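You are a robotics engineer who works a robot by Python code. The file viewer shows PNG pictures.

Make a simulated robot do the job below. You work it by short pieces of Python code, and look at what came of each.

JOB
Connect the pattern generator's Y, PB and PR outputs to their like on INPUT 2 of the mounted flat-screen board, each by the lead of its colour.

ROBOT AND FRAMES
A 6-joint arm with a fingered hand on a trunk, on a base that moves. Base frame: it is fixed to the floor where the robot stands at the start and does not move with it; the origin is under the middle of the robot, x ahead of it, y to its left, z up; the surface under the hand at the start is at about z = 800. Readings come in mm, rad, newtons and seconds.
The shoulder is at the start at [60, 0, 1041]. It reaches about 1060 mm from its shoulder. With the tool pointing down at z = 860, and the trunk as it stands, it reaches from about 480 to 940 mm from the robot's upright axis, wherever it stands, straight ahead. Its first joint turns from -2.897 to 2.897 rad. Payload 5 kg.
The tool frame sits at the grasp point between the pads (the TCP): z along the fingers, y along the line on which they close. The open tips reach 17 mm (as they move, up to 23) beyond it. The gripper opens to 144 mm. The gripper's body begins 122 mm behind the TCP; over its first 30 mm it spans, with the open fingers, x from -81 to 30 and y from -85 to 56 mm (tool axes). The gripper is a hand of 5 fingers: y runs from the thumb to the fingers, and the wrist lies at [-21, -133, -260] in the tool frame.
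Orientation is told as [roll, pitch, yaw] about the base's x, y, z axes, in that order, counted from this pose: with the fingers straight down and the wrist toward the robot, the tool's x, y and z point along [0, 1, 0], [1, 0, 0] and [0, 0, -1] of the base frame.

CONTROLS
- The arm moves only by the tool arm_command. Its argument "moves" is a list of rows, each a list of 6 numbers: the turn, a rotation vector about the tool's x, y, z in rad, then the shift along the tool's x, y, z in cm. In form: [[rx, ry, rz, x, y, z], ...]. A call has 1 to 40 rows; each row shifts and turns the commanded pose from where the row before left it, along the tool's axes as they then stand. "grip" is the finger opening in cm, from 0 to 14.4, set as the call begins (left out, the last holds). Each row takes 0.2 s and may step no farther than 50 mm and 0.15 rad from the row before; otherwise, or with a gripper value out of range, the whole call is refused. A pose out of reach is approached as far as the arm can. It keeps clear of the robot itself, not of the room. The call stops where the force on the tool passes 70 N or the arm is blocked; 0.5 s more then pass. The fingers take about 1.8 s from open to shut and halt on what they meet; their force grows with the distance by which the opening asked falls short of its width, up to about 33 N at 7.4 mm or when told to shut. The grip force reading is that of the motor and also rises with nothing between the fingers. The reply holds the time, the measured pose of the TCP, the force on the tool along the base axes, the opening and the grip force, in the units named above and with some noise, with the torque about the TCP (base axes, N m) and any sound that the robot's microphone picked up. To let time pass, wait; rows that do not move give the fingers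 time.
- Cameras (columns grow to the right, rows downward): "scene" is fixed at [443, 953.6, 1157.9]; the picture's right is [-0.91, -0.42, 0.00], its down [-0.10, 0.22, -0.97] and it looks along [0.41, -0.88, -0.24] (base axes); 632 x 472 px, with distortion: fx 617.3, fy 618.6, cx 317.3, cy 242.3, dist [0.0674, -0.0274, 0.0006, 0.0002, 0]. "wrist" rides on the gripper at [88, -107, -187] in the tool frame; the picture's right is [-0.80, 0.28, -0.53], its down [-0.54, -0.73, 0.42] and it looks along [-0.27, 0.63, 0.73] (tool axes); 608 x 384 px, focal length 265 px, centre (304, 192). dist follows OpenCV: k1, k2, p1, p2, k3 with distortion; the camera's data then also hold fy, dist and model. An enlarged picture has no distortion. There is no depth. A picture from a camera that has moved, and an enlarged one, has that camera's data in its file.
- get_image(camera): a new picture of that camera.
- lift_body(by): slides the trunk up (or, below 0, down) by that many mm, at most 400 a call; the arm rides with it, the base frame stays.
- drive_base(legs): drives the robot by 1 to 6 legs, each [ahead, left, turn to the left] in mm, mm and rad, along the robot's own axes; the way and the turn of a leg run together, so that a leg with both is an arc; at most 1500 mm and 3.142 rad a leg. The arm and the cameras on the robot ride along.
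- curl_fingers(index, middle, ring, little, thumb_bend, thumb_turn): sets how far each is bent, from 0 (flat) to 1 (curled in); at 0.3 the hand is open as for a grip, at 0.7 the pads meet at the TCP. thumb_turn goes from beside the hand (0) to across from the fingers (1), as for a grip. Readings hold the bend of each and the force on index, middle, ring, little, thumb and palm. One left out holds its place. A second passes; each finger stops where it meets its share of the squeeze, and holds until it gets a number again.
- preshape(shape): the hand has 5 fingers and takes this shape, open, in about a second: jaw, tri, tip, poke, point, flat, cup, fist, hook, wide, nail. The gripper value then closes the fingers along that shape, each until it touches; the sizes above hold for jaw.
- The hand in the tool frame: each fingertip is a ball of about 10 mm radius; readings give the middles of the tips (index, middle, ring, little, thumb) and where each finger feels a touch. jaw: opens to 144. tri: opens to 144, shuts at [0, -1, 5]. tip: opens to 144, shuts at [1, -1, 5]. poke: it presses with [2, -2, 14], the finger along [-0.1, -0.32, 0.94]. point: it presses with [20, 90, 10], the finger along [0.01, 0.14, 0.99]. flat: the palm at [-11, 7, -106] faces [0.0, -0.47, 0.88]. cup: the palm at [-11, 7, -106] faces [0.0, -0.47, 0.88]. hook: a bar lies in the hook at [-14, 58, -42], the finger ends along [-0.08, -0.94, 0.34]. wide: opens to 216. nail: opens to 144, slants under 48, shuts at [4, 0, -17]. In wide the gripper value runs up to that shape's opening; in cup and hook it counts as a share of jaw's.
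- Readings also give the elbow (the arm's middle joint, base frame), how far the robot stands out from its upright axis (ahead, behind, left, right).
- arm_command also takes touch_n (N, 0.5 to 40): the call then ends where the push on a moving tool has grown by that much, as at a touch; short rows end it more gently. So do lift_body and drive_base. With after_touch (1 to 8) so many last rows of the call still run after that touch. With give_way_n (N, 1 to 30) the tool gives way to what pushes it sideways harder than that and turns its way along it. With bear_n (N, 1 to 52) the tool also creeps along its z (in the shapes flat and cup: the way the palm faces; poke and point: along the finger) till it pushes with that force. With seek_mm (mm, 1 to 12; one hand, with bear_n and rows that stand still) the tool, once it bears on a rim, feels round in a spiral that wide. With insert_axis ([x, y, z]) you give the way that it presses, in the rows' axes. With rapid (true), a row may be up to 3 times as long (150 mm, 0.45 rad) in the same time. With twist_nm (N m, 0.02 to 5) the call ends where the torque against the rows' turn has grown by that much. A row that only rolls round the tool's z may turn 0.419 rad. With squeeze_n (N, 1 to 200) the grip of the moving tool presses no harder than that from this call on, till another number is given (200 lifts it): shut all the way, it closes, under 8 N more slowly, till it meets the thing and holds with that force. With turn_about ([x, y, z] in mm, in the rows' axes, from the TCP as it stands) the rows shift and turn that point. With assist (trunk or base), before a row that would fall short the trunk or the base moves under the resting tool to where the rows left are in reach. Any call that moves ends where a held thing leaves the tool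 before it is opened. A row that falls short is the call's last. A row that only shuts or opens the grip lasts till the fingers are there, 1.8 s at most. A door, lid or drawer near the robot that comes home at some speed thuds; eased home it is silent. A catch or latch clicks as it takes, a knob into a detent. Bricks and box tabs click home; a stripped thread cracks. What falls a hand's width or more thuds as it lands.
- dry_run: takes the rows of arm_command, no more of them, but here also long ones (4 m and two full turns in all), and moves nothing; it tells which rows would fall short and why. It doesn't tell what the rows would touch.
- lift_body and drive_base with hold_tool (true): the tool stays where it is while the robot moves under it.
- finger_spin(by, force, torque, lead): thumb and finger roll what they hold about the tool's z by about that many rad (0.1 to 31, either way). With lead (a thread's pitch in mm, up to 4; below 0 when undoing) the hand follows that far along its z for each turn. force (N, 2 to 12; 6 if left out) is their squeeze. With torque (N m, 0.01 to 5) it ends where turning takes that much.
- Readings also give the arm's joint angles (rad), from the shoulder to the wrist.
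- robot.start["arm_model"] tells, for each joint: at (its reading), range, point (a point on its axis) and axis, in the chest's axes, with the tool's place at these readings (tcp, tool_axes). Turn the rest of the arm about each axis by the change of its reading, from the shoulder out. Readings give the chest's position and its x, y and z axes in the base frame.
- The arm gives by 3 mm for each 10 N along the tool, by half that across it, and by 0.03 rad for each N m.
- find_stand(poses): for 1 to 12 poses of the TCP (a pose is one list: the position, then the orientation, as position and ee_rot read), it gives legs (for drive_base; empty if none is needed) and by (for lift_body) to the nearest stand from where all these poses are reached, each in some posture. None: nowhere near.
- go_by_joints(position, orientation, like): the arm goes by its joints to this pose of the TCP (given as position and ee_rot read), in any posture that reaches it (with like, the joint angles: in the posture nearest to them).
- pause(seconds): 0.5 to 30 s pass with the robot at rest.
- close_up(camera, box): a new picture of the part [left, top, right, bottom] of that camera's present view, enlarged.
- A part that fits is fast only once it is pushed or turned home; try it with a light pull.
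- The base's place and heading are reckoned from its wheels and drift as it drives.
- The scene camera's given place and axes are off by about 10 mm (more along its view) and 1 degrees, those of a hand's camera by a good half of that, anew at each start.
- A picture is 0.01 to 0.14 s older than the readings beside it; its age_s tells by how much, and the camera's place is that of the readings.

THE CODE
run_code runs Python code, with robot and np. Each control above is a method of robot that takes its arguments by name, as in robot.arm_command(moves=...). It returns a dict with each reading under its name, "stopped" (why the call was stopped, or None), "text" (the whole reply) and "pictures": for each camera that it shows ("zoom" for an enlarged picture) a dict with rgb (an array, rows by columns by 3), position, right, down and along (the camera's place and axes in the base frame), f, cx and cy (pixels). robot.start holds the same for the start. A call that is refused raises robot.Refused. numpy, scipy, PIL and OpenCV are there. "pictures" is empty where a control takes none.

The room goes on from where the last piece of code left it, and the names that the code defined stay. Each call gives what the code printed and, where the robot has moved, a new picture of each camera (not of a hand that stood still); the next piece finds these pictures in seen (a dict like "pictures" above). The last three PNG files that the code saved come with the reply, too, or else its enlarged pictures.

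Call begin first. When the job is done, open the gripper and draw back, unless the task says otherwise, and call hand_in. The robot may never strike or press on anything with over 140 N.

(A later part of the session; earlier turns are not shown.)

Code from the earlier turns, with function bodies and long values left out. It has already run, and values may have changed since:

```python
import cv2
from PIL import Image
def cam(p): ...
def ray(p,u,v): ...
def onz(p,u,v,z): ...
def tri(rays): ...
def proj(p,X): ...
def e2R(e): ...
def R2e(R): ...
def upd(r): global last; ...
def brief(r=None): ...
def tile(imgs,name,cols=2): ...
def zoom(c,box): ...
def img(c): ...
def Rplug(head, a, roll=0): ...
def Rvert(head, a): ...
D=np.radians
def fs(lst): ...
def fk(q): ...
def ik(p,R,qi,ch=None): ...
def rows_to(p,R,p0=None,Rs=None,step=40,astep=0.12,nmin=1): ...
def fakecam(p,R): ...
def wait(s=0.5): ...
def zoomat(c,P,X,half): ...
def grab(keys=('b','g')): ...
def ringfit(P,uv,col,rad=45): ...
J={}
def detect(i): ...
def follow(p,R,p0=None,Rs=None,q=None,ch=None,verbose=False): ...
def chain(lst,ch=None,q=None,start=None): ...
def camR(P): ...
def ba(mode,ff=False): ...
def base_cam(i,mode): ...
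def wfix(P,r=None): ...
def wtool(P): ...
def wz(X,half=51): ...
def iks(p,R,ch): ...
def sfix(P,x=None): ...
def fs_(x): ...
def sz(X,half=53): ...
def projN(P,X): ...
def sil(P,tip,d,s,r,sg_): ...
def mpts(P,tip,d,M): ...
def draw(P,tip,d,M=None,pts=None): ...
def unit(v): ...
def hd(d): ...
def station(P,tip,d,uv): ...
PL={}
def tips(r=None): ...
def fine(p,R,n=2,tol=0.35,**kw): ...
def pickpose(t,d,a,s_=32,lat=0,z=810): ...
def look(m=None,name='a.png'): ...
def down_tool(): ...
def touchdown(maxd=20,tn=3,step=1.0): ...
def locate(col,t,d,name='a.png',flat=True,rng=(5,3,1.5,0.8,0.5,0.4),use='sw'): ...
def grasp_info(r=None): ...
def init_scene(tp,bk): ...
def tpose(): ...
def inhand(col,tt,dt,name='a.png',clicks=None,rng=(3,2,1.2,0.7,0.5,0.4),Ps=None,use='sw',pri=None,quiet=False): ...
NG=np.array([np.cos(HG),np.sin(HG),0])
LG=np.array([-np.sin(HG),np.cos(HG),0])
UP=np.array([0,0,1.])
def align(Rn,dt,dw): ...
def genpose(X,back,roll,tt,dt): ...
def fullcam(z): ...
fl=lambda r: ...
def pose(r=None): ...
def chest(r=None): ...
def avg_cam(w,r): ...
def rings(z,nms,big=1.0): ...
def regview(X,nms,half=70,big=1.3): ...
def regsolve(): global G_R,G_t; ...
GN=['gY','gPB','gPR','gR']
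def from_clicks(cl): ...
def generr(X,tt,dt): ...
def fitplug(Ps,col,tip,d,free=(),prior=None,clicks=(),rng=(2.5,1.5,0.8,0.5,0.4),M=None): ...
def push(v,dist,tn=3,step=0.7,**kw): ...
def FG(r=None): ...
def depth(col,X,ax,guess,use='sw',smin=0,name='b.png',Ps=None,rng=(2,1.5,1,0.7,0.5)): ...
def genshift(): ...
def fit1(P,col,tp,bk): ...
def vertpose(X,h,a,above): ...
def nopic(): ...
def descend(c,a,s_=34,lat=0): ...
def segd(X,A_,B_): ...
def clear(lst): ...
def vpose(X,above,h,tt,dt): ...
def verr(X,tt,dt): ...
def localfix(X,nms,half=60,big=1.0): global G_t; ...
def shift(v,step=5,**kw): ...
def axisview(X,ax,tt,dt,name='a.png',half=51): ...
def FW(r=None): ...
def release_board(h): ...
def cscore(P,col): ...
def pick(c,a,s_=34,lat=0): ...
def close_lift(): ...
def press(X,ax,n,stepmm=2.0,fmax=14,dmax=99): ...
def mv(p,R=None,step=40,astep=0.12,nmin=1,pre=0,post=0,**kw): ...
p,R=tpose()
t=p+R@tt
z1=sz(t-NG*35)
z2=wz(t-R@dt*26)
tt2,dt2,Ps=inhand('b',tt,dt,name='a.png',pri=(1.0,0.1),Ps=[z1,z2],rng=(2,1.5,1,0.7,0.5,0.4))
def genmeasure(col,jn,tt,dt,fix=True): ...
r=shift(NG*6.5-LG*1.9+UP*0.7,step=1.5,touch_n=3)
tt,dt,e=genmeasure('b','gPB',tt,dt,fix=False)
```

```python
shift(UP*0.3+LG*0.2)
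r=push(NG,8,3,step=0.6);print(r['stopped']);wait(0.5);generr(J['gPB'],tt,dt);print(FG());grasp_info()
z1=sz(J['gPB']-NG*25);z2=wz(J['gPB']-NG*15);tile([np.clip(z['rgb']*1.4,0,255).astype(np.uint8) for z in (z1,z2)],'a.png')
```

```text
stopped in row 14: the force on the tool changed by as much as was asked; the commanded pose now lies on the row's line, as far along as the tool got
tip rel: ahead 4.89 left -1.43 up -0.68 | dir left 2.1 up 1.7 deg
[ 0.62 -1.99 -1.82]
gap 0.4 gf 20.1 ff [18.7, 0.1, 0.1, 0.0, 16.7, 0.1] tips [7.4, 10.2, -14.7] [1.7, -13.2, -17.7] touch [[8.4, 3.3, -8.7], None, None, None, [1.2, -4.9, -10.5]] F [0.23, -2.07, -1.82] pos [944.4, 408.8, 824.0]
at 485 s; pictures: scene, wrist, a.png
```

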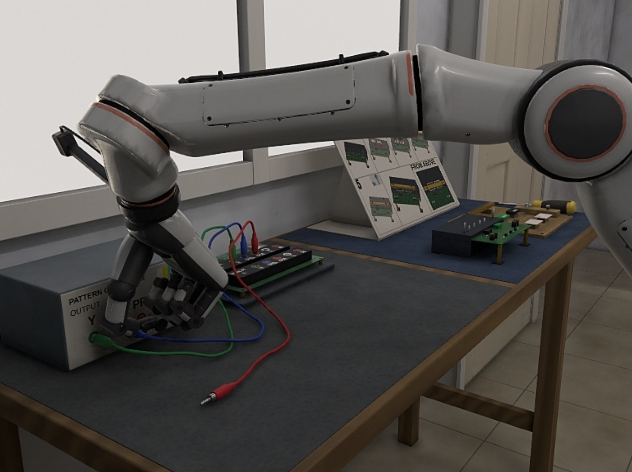

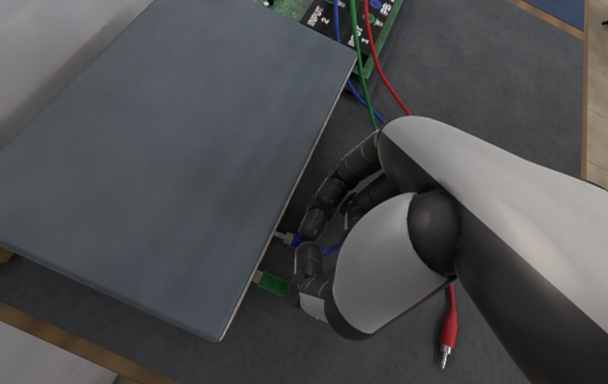

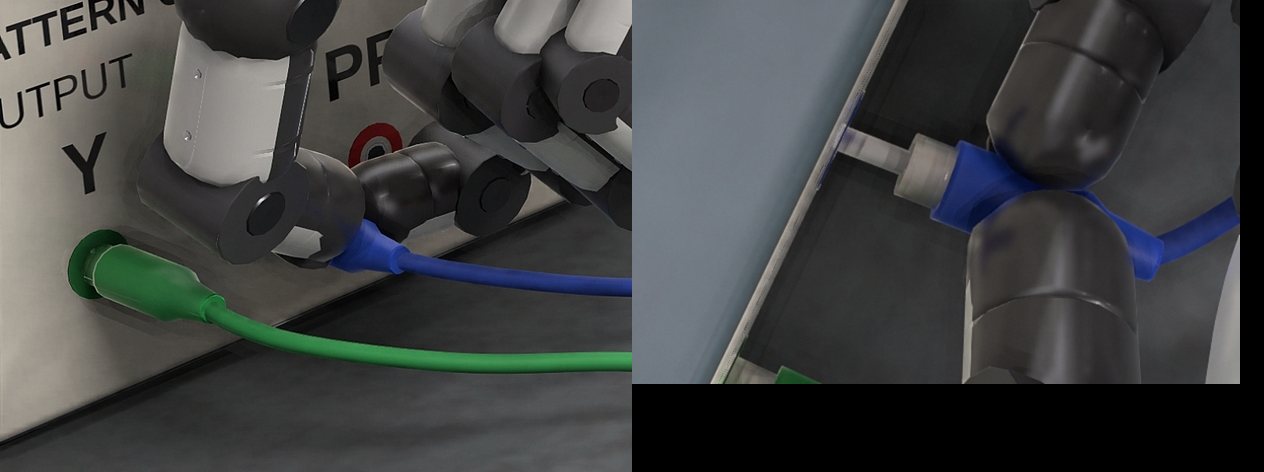

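```python
shift(-LG*0.6-UP*0.6);print(FG())
press(J['gPB'],NG,10,2.0,14,19.5)
print(genshift())
z1=sz(J['gPB']-NG*25);z2=wz(J['gPB']-NG*15);tile([np.clip(z['rgb']*1.4,0,255).astype(np.uint8) for z in (z1,z2)],'a.png')
```

```text
[-0.63 -0.43 -0.4 ]
nom depth 6.6 Fa 1.4 Flat [0.27 1.41 0.78] T [0.0, -0.03, 0.0] ff [17.5, 0.1, 0.0, 0.0, 19.1, 0.0] None None None
nom depth 7.1 Fa 2.7 Flat [0.3  1.55 0.39] T [-0.01, -0.02, 0.02] ff [17.0, 0.0, 0.0, 0.0, 19.1, 0.0] None None None
nom depth 9.3 Fa 5.3 Flat [0.14 0.74 0.32] T [-0.03, -0.09, -0.01] ff [17.1, 0.1, 0.0, 0.0, 18.6, 0.0] None None None
nom depth 10.3 Fa 7.8 Flat [0.12 0.64 0.38] T [-0.02, -0.09, 0.0] ff [17.2, 0.0, 0.1, 0.1, 19.0, 0.0] None None None
nom depth 12.7 Fa 9.6 Flat [-0.1  -0.52  0.55] T [-0.05, -0.1, 0.0] ff [18.2, 0.0, 0.0, 0.1, 18.9, 0.0] None None None
nom depth 14.4 Fa 9.9 Flat [0.04 0.22 0.86] T [-0.01, -0.11, -0.05] ff [18.2, 0.1, 0.0, 0.0, 19.7, 0.0] None None None
nom depth 15.9 Fa 9.4 Flat [ 0.14  0.72 -0.92] T [-0.03, -0.08, -0.02] ff [18.0, 0.0, 0.1, 0.0, 19.5, 0.0] None snap None
nom depth 17.1 Fa 12.8 Flat [0.13 0.66 1.45] T [-0.06, -0.17, -0.08] ff [16.8, 0.0, 0.0, 0.1, 19.2, 0.0] None None None
nom depth 17.6 Fa 15.0 Flat [0.37 1.93 0.78] T [-0.05, -0.16, -0.09] ff [16.9, 0.1, 0.1, 0.0, 19.7, 0.0] None None None
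[]
at 502 s; pictures: scene, wrist, a.png
```

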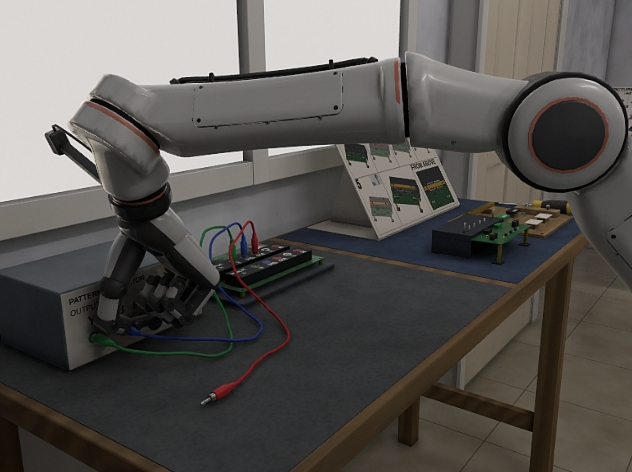

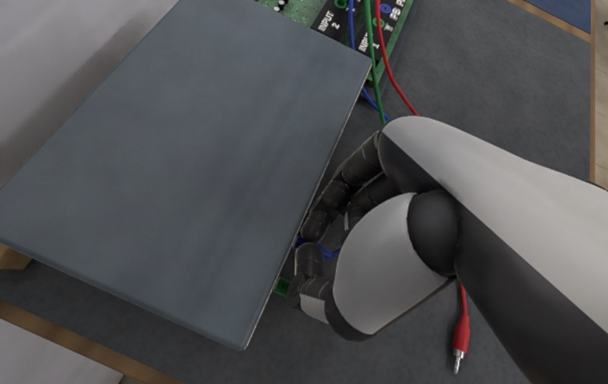

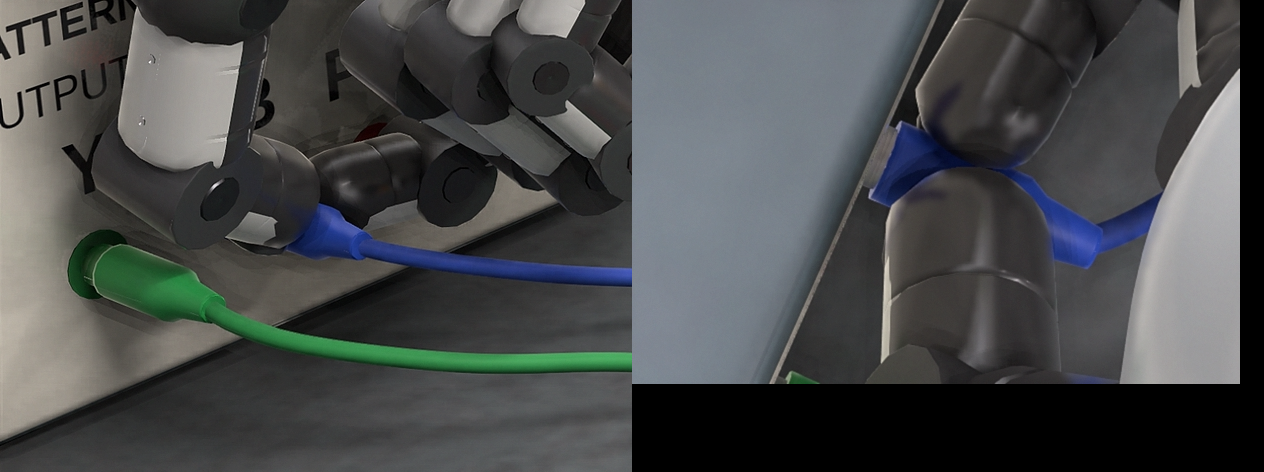

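```python
def release_gen():
    shift(-NG*3.5,step=1.2);print(FG())
    upd(robot.arm_command(moves=[[0]*6]*4,grip=2.0));grasp_info()
    p,R=pose();v=unit(-R[:,2]-NG*((-R[:,2])@NG));r=mv(p+v*28-NG*8,R,step=4,touch_n=5);brief()
    if r['stopped']: return
    p,R=pose();r=mv(p+UP*35-NG*70,Rplug(D(25),D(20),D(5)),step=20);wait(0.5)
release_gen()
localfix(J['gPR'],GN,70,1.3)
t,d=depth('b',J['gPB'],NG,14);print(genshift())
```

```text
[-7.72  2.47  0.6 ]
gap 20.7 gf 0.1 ff [0.0, 0.0, 0.0, 0.0, 0.0, 0.0] tips [4.1, 21.5, -16.2] [2.9, -21.3, -18.2] touch None F [0.1, 0.08, 0.22] pos [955.9, 408.1, 824.7]
t 508.1 stop None pos [949.5, 400.0, 850.0] rot [0.295, 0.309, -1.723] F [-0.4, -0.5, 0.0] T [-0.01, -0.03, -0.01] gap 20.8 gf 0.2 ff [0.1, 0.1, 0.0, 0.1, 0.1, 0.0]
localfix ['gPR', 'gR'] [-0.5   0.04  0.37] rms 0.07
depth 13.45 off [-0.02 -0.11  0.01] tilt 0.8 [29, 49]
[('gPR', array([-0.24, -0.06])), ('gR', array([-0.34,  0.58]))]
at 510 s; pictures: scene, wrist, b.png
```

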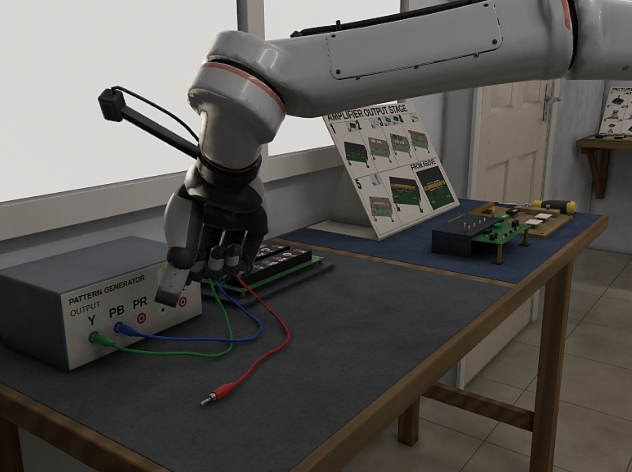

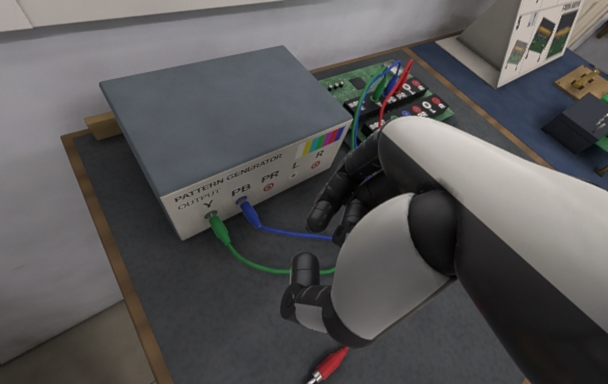

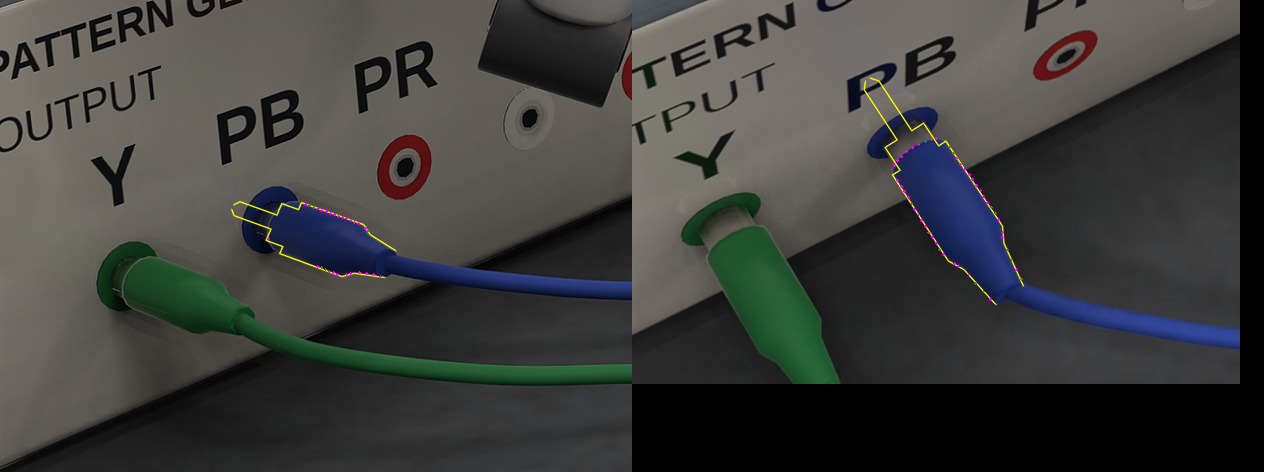

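```python
t,d=depth('g',J['gY'],NG,14,name=None)
t,d=depth('g',J['gY'],NG,14,name=None,use='s');t,d=depth('b',J['gPB'],NG,14,name=None,use='s')
tr,dr=init_scene((201,404),(237,383))
p,R=pickpose(tr,dr,D(21),34.5,0,826);ph=p+UP*45-dr*25
chain([(ph+UP*25,R),(ph,R),(p-UP*14,R)])
mv(ph+UP*25,R,step=20);mv(ph,R);upd(robot.arm_command(moves=[[0]*6],grip=2.6));upd(robot.arm_command(moves=[[0]*6],grip=2.2));wait(0.5)
localfix(J['gPR'],GN,70,1.3)
t,d=locate('r',tr,dr);PL['rA']=(t,d)
```

```text
depth 13.34 off [ 0.03  0.13 -0.08] tilt 0.5 [31, 49]
depth 14.08 off [ 0.04  0.19 -0.38] tilt 2.3 [26]
depth 14.20 off [ 0.02  0.11 -0.26] tilt 2.4 [25]
[786.93 422.89 879.25] [-0.15 -0.2   0.    2.01 -0.06  0.7   0.22] {'marg': 0.55, 'm6': 0.7, 'err': 0.0, 'dq': 0.11}
[786.93 422.89 854.25] [-0.15 -0.18  0.    2.06 -0.03  0.62  0.22] {'marg': 0.5, 'm6': 0.62, 'err': 0.0, 'dq': 0.04}
[791.88 447.4  795.25] [-0.21 -0.11  0.    2.14 -0.04  0.44  0.36] {'marg': 0.43, 'm6': 0.44, 'err': 0.0, 'dq': 0.05}
localfix ['gPR'] [ 0.02 -0.71  0.31] rms 0.02
r [797.41 477.57 805.82] [79.18 -0.29] [31, 48]
at 515 s; pictures: scene, wrist, a.png
```

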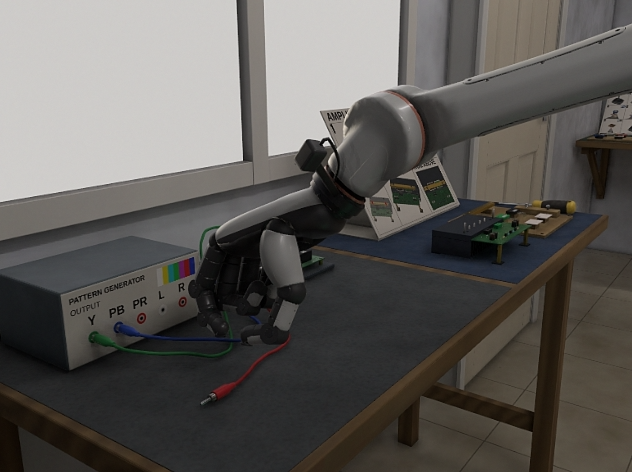

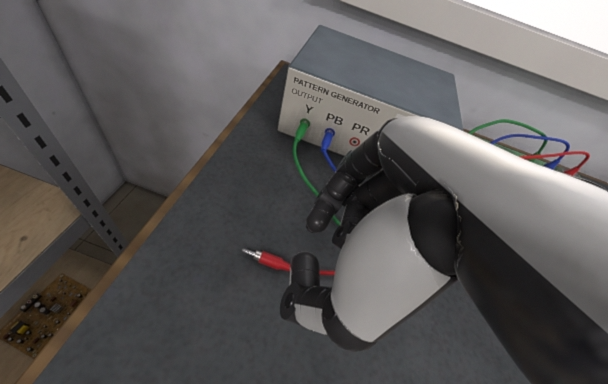

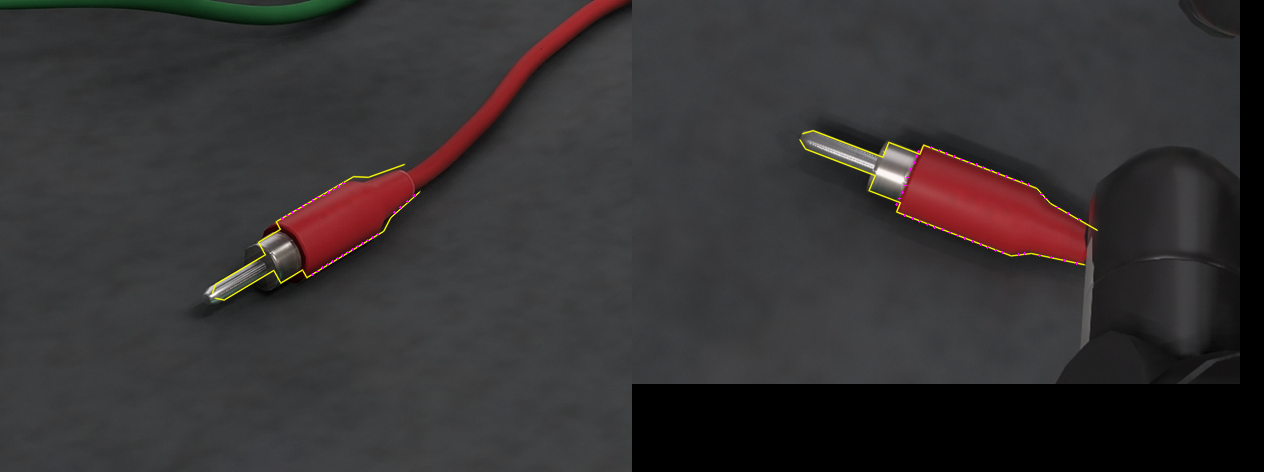

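```python
descend('rA',21,34.5)
z2=wz(np.mean(tips(),0));Image.fromarray(z2['rgb']).save('b.png')
if pose()[0][2]<797.5:
    ok=close_lift();print(ok)
    tt,dt,Ps=inhand('r',np.array([35.5,-1,1.8]),unit([0.94,-0.02,0.34]),pri=(0.7,0.1),use='w')
```

```text
t 521.9 stop stopped in row 18: the force on the tool changed by as much as was asked; the commanded pose now lies on the row's line, as far along as the tool got pos [791.4, 446.8, 793.6] rot [0.371, -0.001, -0.186] F [-0.3, 0.6, 0.9] T [-0.01, 0.01, -0.02] gap 22.5 gf 0.1 ff [0.3, 0.0, 0.0, 0.0, 0.0, 0.0]
[811.74 440.46 810.88] [767.43 447.25 813.3 ] None
gap 3.4 gf 4.5 ff [4.2, 0.0, 0.0, 0.0, 5.2, 0.0] tips [4.8, 9.9, -14.8] [3.3, -15.6, -17.7] touch [[2.4, 3.1, -13.6], None, None, None, [1.7, -7.9, -11.9]] F [-0.13, -0.16, 2.83] pos [791.5, 447.8, 793.5]
gap 3.5 gf 2.6 ff [2.3, 0.0, 0.1, 0.0, 2.3, 0.0] tips [6.0, 10.1, -16.2] [2.5, -16.5, -17.9] touch [[3.1, 3.1, -13.0], None, None, None, [3.1, -7.2, -13.6]] F [0.02, 0.04, 0.02] pos [792.1, 447.7, 807.5]
gap 3.7 gf 5.5 ff [4.0, 0.0, 0.0, 0.1, 3.9, 0.1] tips [6.0, 10.1, -16.2] [4.2, -15.1, -18.2] touch [[3.8, 3.5, -13.1], None, None, None, [5.5, -7.2, -13.7]] F [0.27, -0.02, -0.3] pos [792.2, 447.7, 807.4]
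gap 2.9 gf 9.1 ff [6.6, 0.1, 0.0, 0.0, 6.7, 0.0] tips [6.0, 10.1, -16.2] [4.2, -15.1, -18.2] touch [[4.1, 3.2, -13.9], None, None, None, [6.5, -7.2, -12.4]] F [-0.02, 0.23, -0.14] pos [792.2, 447.7, 807.4]
True
world [795.25 480.5  821.53] [82.69  3.92] tool [35.59 -2.24 -0.19] [ 0.95 -0.06  0.3 ] a 17.3 [27]
at 529 s; pictures: scene, wrist, b.png, a.png
```

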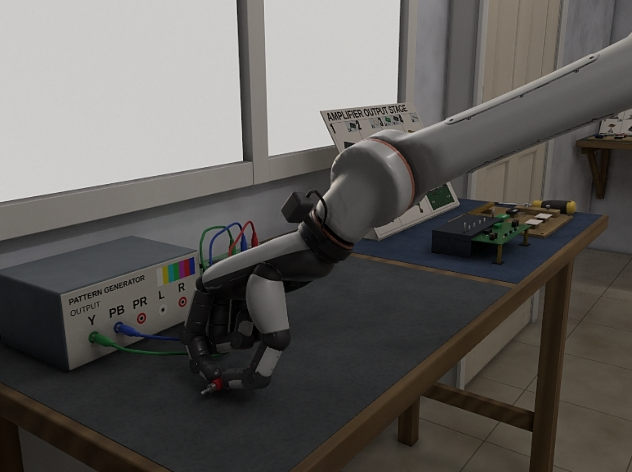

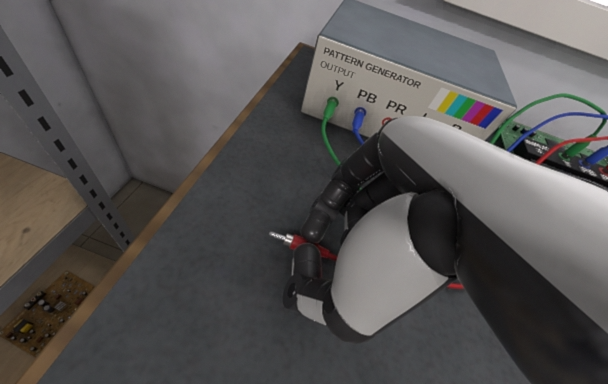

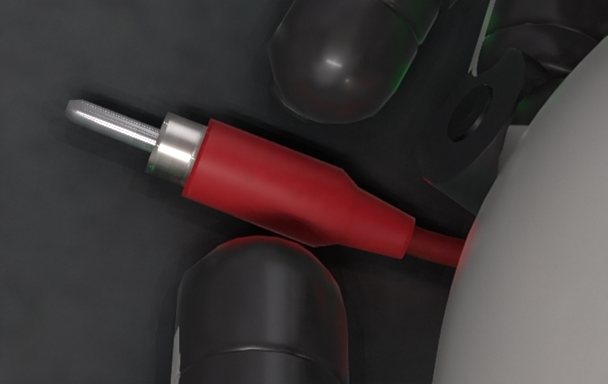

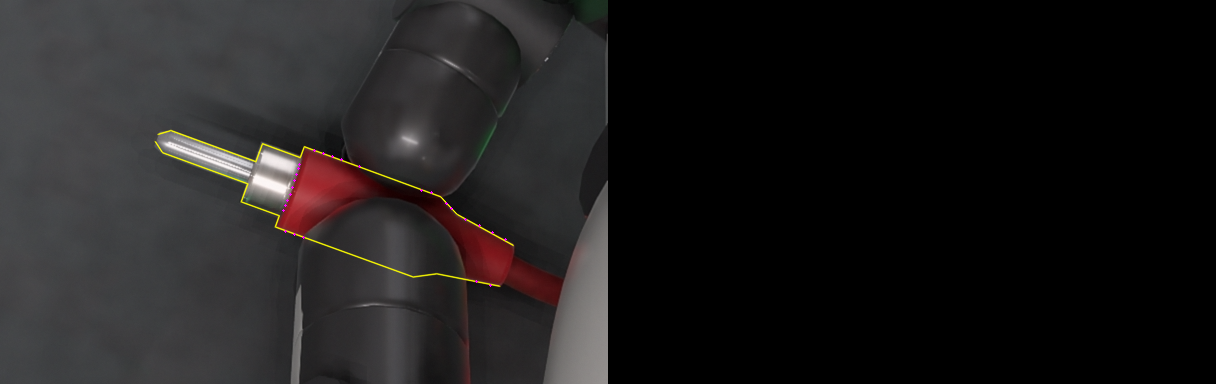

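```python
p0,Rs=pose()
w0=(p0+[0,-5,45],Rs);w1=(np.array([835,400,868.]),Rplug(D(40),D(19),D(5)))
chain([w0,w1,genpose(J['gPR']+UP*18,45,18,tt,dt),genpose(J['gPR'],-17,18,tt,dt)])
for w_ in (w0,w1):
    r=mv(*w_,step=12,astep=0.07)
    if r['stopped']: break
wait(0.5);grasp_info()
localfix(J['gPR']-LG*30,GN,70,1.3)
tt,dt,Ps=inhand('r',tt,dt,name='b.png',pri=(1.5,0.15),rng=(3,2,1.2,0.8,0.5));print('grip pt',tt-34*dt)
r=mv(*genpose(J['gPR']+UP*18,45,18,tt,dt),step=12,astep=0.07);wait(0.6);grasp_info()
tt,dt,e=genmeasure('r','gPR',tt,dt);print('grip pt',tt-34*dt)
```

```text
[792.11 442.39 853.78] [-0.19 -0.15  0.    2.04 -0.05  0.61  0.27] {'marg': 0.48, 'm6': 0.53, 'err': 0.0, 'dq': 0.05}
[835. 400. 868.] [-0.32 -0.01  0.    1.81 -0.81  1.06  1.26] {'marg': 0.54, 'm6': 0.62, 'err': 0.0, 'dq': 0.11}
[890.2  385.53 841.05] [-0.31  0.38  0.    1.33 -0.94  1.71  1.8 ] {'marg': 0.77, 'm6': 1.09, 'err': 0.0, 'dq': 0.04}
[951.09 373.83 823.05] [-0.27  0.57  0.    1.1  -0.95  1.74  1.73] {'marg': 1.07, 'm6': 1.71, 'err': 0.0, 'dq': 0.06}
gap 1.0 gf 8.9 ff [8.0, 0.0, 0.1, 0.0, 8.1, 0.0] tips [6.2, 10.1, -14.7] [4.8, -13.8, -18.2] touch [[5.5, 3.2, -13.0], None, None, None, [5.1, -6.1, -11.9]] F [-0.27, -0.17, 0.25] pos [835.8, 400.5, 866.1]
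localfix ['gPR', 'gR'] [-1.62  0.58 -0.82] rms 0.13
world [860.5  422.65 877.32] [40.66  2.61] tool [35.76 -0.64  0.86] [ 0.96 -0.02  0.28] a 16.3 [4, 24]
grip pt [ 3.14  0.14 -8.69]
gap 0.0 gf 8.5 ff [8.0, 0.0, 0.0, 0.1, 8.1, 0.0] tips [5.1, 9.9, -14.7] [4.1, -14.1, -17.8] touch [[3.5, 1.5, -11.8], None, None, None, [2.8, -5.9, -11.5]] F [-0.02, 0.07, -0.05] pos [889.5, 384.7, 842.1]
localfix ['gPR'] [1.97 0.55 0.19] rms 0.06
world [923.55 376.99 851.27] [-11.57  -0.14] tool [35.66 -0.2   1.36] [ 0.96 -0.    0.27] a 15.9 [9, 26]
tip rel: ahead -44.63 left 0.91 up 17.88 | dir left -0.7 up -0.1 deg
grip pt [ 2.96 -0.12 -7.96]
at 538 s; pictures: scene, wrist, b.png, a.png
```

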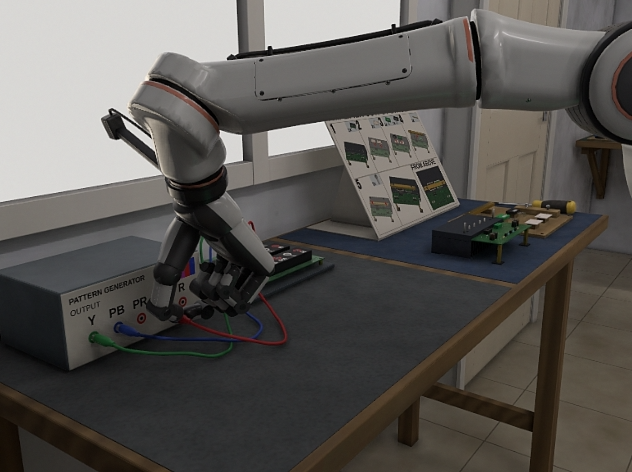

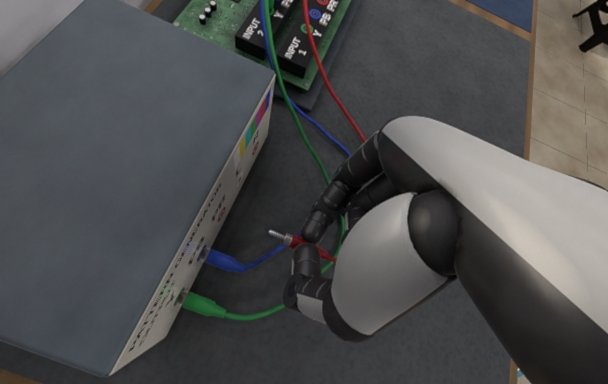

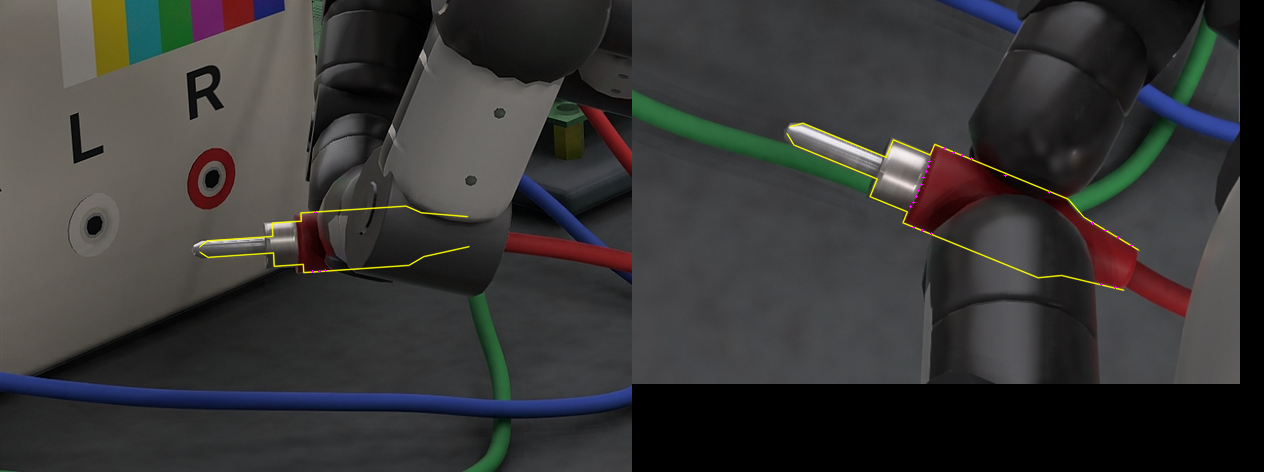

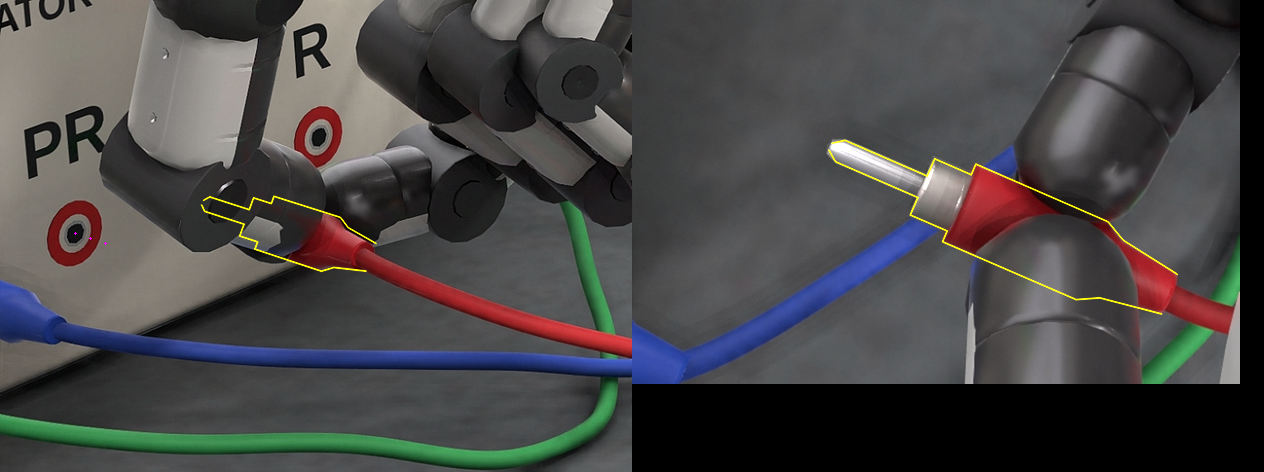

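```python
r=mv(*genpose(J['gPR']+UP*12,14,18,tt,dt),step=5,touch_n=3)
r=mv(*genpose(J['gPR'],9,18,tt,dt),step=2.5,touch_n=3);wait(0.6);grasp_info()
tt,dt,e=genmeasure('r','gPR',tt,dt,fix=False);print('grip pt',tt-34*dt)
```

```text
gap 0.0 gf 9.1 ff [8.0, 0.0, 0.0, 0.0, 8.0, 0.0] tips [5.1, 9.9, -14.7] [4.1, -14.1, -17.8] touch [[3.6, 2.4, -12.0], None, None, None, [2.6, -6.7, -10.9]] F [-0.06, -0.17, 0.26] pos [923.7, 377.2, 824.5]
world [957.11 369.7  834.79] [-10.65   2.5 ] tool [36.28 -0.92 -0.12] [ 0.97 -0.02  0.24] a 13.7 [7, 25]
tip rel: ahead -10.30 left 0.08 up 1.40 | dir left 0.2 up 2.5 deg
grip pt [ 3.26 -0.17 -8.2 ]
at 542 s; pictures: scene, wrist, a.png
```

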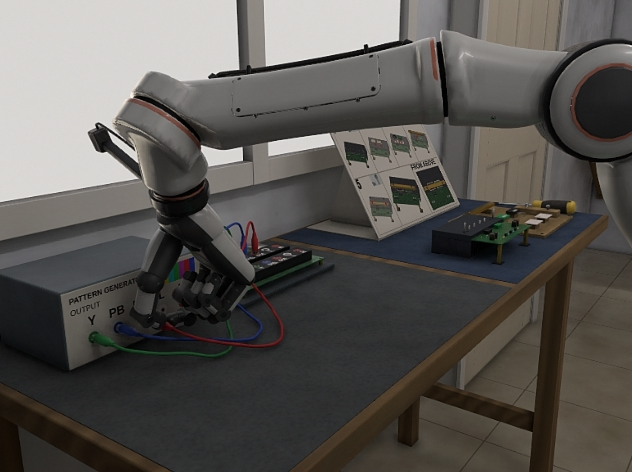

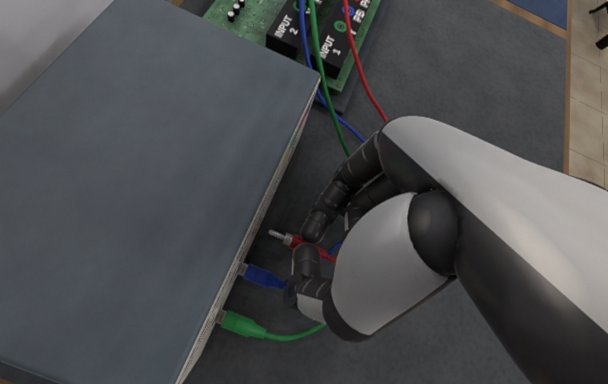

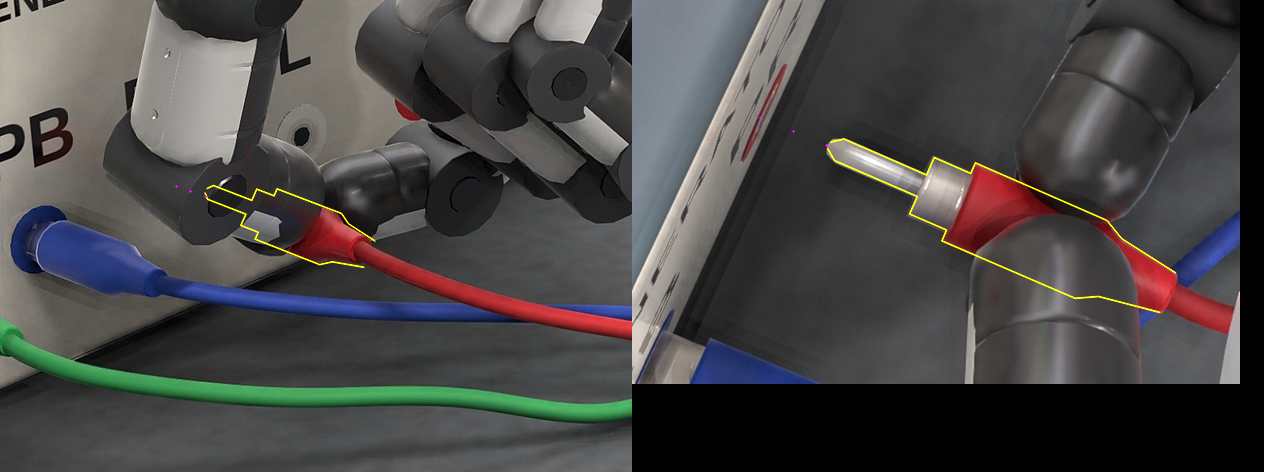

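```python
r=shift(NG*6.3-LG*0.7-UP*0.8,step=1.5,touch_n=3);print(r['stopped']);wait(0.5)
tt,dt,e=genmeasure('r','gPR',tt,dt,fix=False);print('grip pt',tt-34*dt)
```

```text
None
world [963.79 369.6  834.06] [-10.83   1.6 ] tool [36.35 -1.03 -0.35] [ 0.97 -0.01  0.25] a 14.6 [12, 26]
tip rel: ahead -3.72 left 1.23 up 0.67 | dir left 0.0 up 1.6 deg
grip pt [ 3.44 -0.58 -8.89]
at 544 s; pictures: scene, wrist, a.png
```

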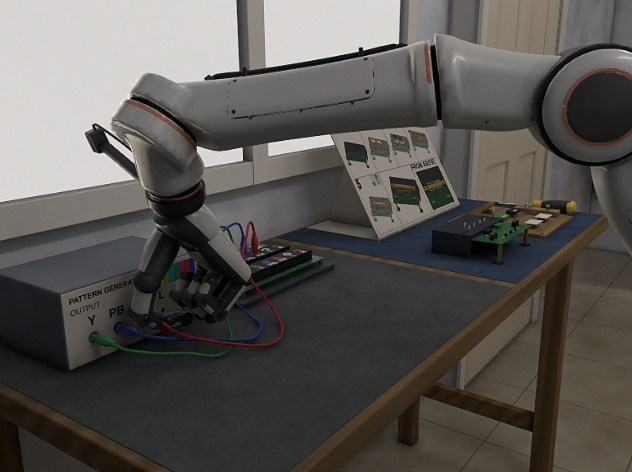

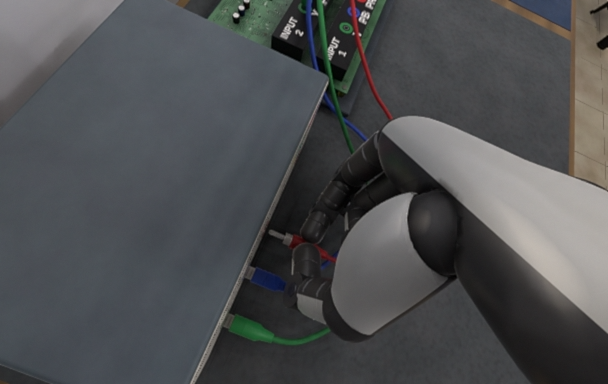

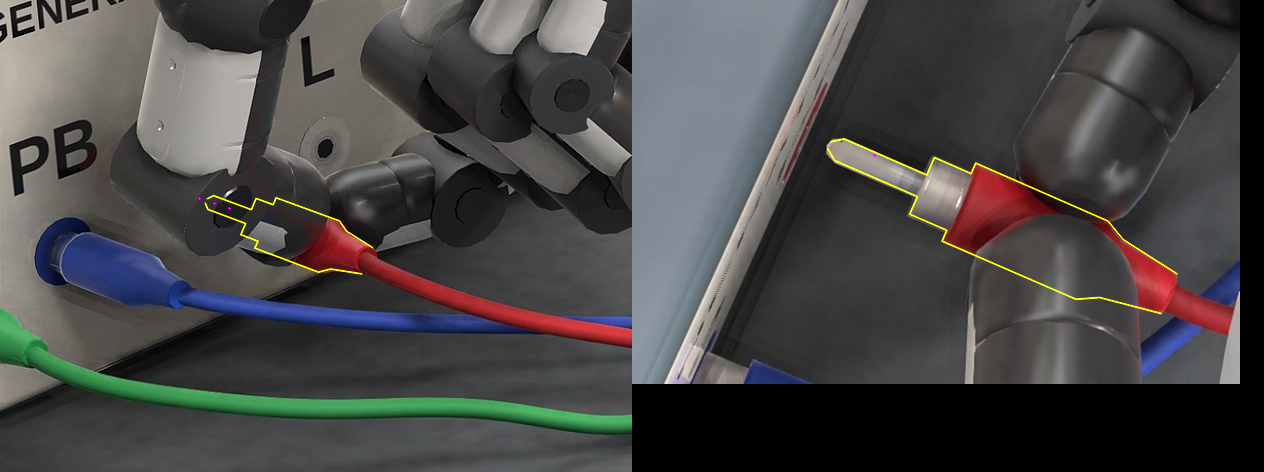

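```python
shift(-UP*0.5-LG*0.65)
r=push(NG,8.5,3,step=0.6);print(r['stopped']);wait(0.5);generr(J['gPR'],tt,dt);print(FG());grasp_info()
z1=sz(J['gPR']-NG*25);z2=wz(J['gPR']-NG*15);tile([np.clip(z['rgb']*1.4,0,255).astype(np.uint8) for z in (z1,z2)],'a.png')
```

```text
None
tip rel: ahead 3.46 left 0.13 up -0.79 | dir left -0.2 up 1.6 deg
[-2.01 -0.54 -0.02]
gap 0.8 gf 9.0 ff [8.8, 0.0, 0.0, 0.0, 7.8, 0.1] tips [5.1, 9.9, -14.7] [2.6, -14.8, -17.9] touch [[3.3, 1.2, -11.6], None, None, None, [2.3, -6.7, -10.9]] F [-2.08, -0.14, -0.02] pos [937.3, 374.2, 821.8]
at 549 s; pictures: scene, wrist, a.png
```

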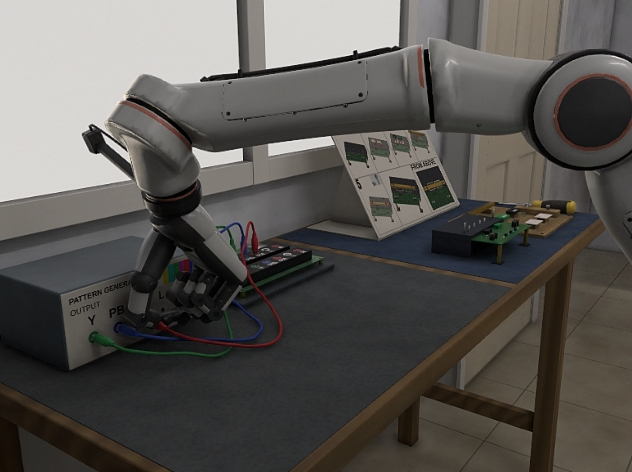

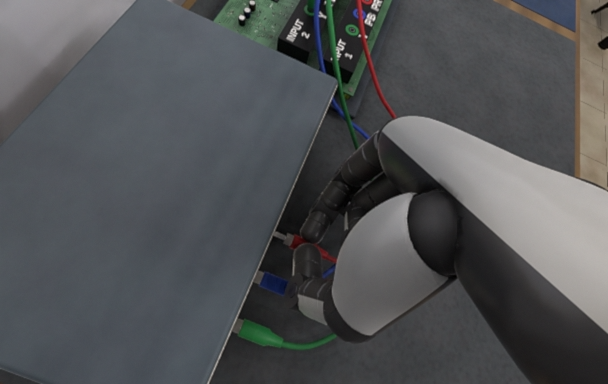

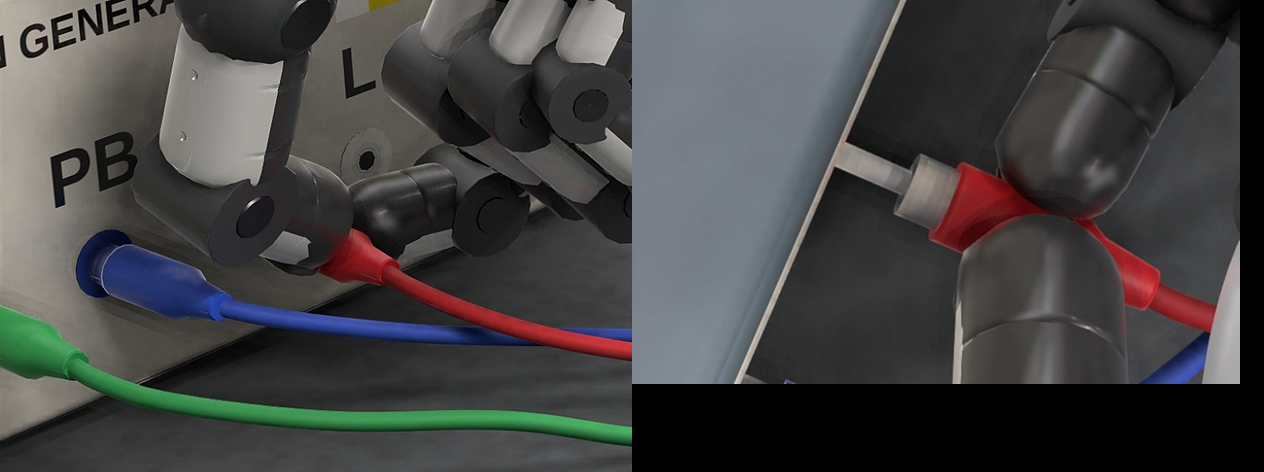

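```python
press(J['gPR'],NG,11,2.0,14,19.5)
z1=sz(J['gPR']-NG*25);z2=wz(J['gPR']-NG*15);tile([np.clip(z['rgb']*1.4,0,255).astype(np.uint8) for z in (z1,z2)],'a.png')
```

```text
nom depth 5.8 Fa -0.3 Flat [0.12 0.62 0.43] T [-0.04, -0.06, 0.02] ff [8.9, 0.1, 0.0, 0.0, 9.5, 0.0] None None None
nom depth 8.0 Fa 4.4 Flat [-0.02 -0.08  0.37] T [-0.02, 0.08, 0.04] ff [21.7, 0.0, 0.0, 0.0, 21.4, 0.0] None None None
nom depth 7.7 Fa 0.1 Flat [0.44 2.28 1.48] T [-0.05, -0.01, 0.06] ff [17.2, 0.0, 0.0, 0.1, 20.5, 0.0] stopped in row 5: the force on the tool  None None
nom depth 7.8 Fa 5.6 Flat [0.28 1.47 0.67] T [-0.02, -0.11, 0.05] ff [17.7, 0.0, 0.0, 0.1, 19.7, 0.1] None None None
nom depth 9.9 Fa 7.2 Flat [0.07 0.37 0.64] T [-0.07, -0.06, 0.06] ff [18.1, 0.0, 0.0, 0.0, 19.0, 0.0] None None None
nom depth 11.1 Fa 9.8 Flat [0.24 1.25 0.83] T [-0.04, -0.1, 0.02] ff [18.1, 0.0, 0.0, 0.1, 19.3, 0.0] None None None
nom depth 13.0 Fa 9.0 Flat [-0.08 -0.42  1.53] T [0.01, -0.12, -0.04] ff [18.6, 0.0, 0.0, 0.1, 18.6, 0.1] None None None
nom depth 15.2 Fa 10.5 Flat [-0.21 -1.09  1.  ] T [-0.01, -0.11, -0.03] ff [18.6, 0.1, 0.0, 0.0, 18.2, 0.1] None snap None
nom depth 15.7 Fa 13.4 Flat [-0.12 -0.61  0.99] T [-0.03, -0.18, 0.04] ff [18.7, 0.1, 0.1, 0.0, 18.6, 0.1] None None None
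nom depth 17.2 Fa 16.5 Flat [0.01 0.08 0.68] T [-0.04, -0.17, 0.0] ff [19.1, 0.0, 0.0, 0.0, 19.3, 0.1] None None None
at 568 s; pictures: scene, wrist, a.png
```

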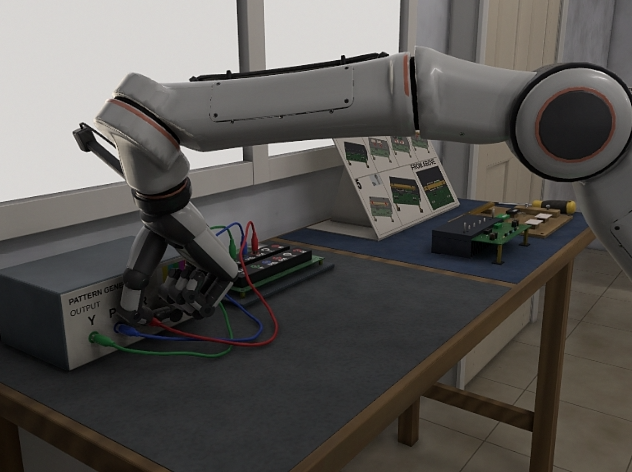

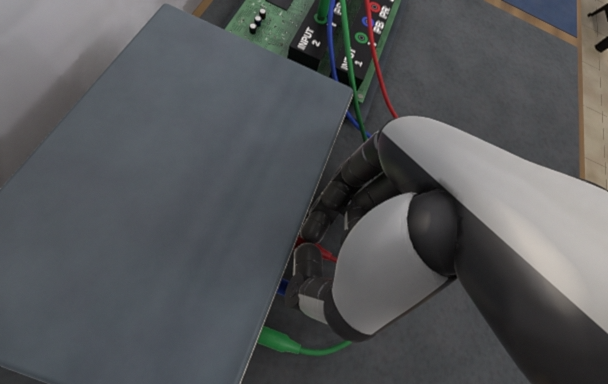

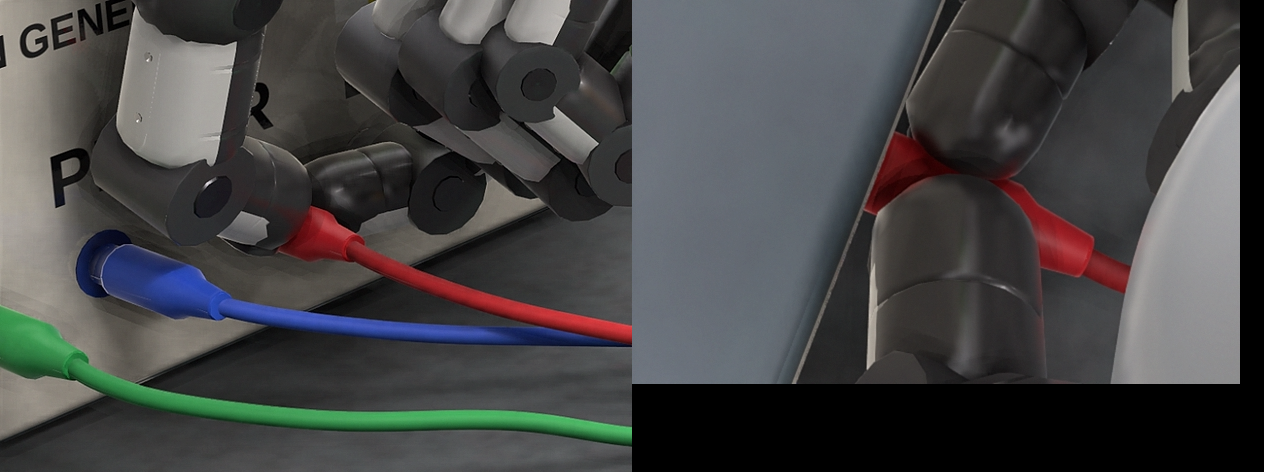

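```python
release_gen()
localfix(J['gR'],GN,70,1.3)
for c,jn in (('g','gY'),('b','gPB'),('r','gPR')):
    t,d=depth(c,J[jn],NG,14,name='b.png' if c=='r' else None)
    t,d=depth(c,J[jn],NG,14,name=None,use='s')
print(genshift())
```

```text
[-7.84 -0.    2.9 ]
gap 20.7 gf 0.0 ff [0.1, 0.0, 0.1, 0.0, 0.0, 0.0] tips [4.1, 21.1, -15.3] [3.8, -22.3, -17.4] touch None F [-0.17, -0.13, 0.13] pos [948.7, 373.2, 823.2]
t 573.6 stop None pos [941.5, 364.8, 850.1] rot [0.281, 0.311, -1.772] F [0.2, -0.2, 0.5] T [-0.01, 0.0, 0.03] gap 20.7 gf 0.0 ff [0.1, 0.1, 0.0, 0.0, 0.1, 0.1]
localfix ['gR'] [-1.34 -0.74 -0.04] rms 0.04
depth 13.35 off [ 0.01  0.03 -0.2 ] tilt 0.5 [31, 49]
depth 14.11 off [ 0.03  0.17 -0.38] tilt 2.3 [27]
depth 13.41 off [-0.02 -0.12 -0.21] tilt 0.5 [30, 49]
depth 14.14 off [ 0.02  0.11 -0.3 ] tilt 2.5 [27]
depth 13.88 off [-0.03 -0.15 -0.15] tilt 0.3 [34, 49]
depth -6.02 off [ 0.11  0.55 -0.83] tilt 0.6 [2]
[('gR', array([-0.36,  0.56]))]
at 576 s; pictures: scene, wrist, b.png
```

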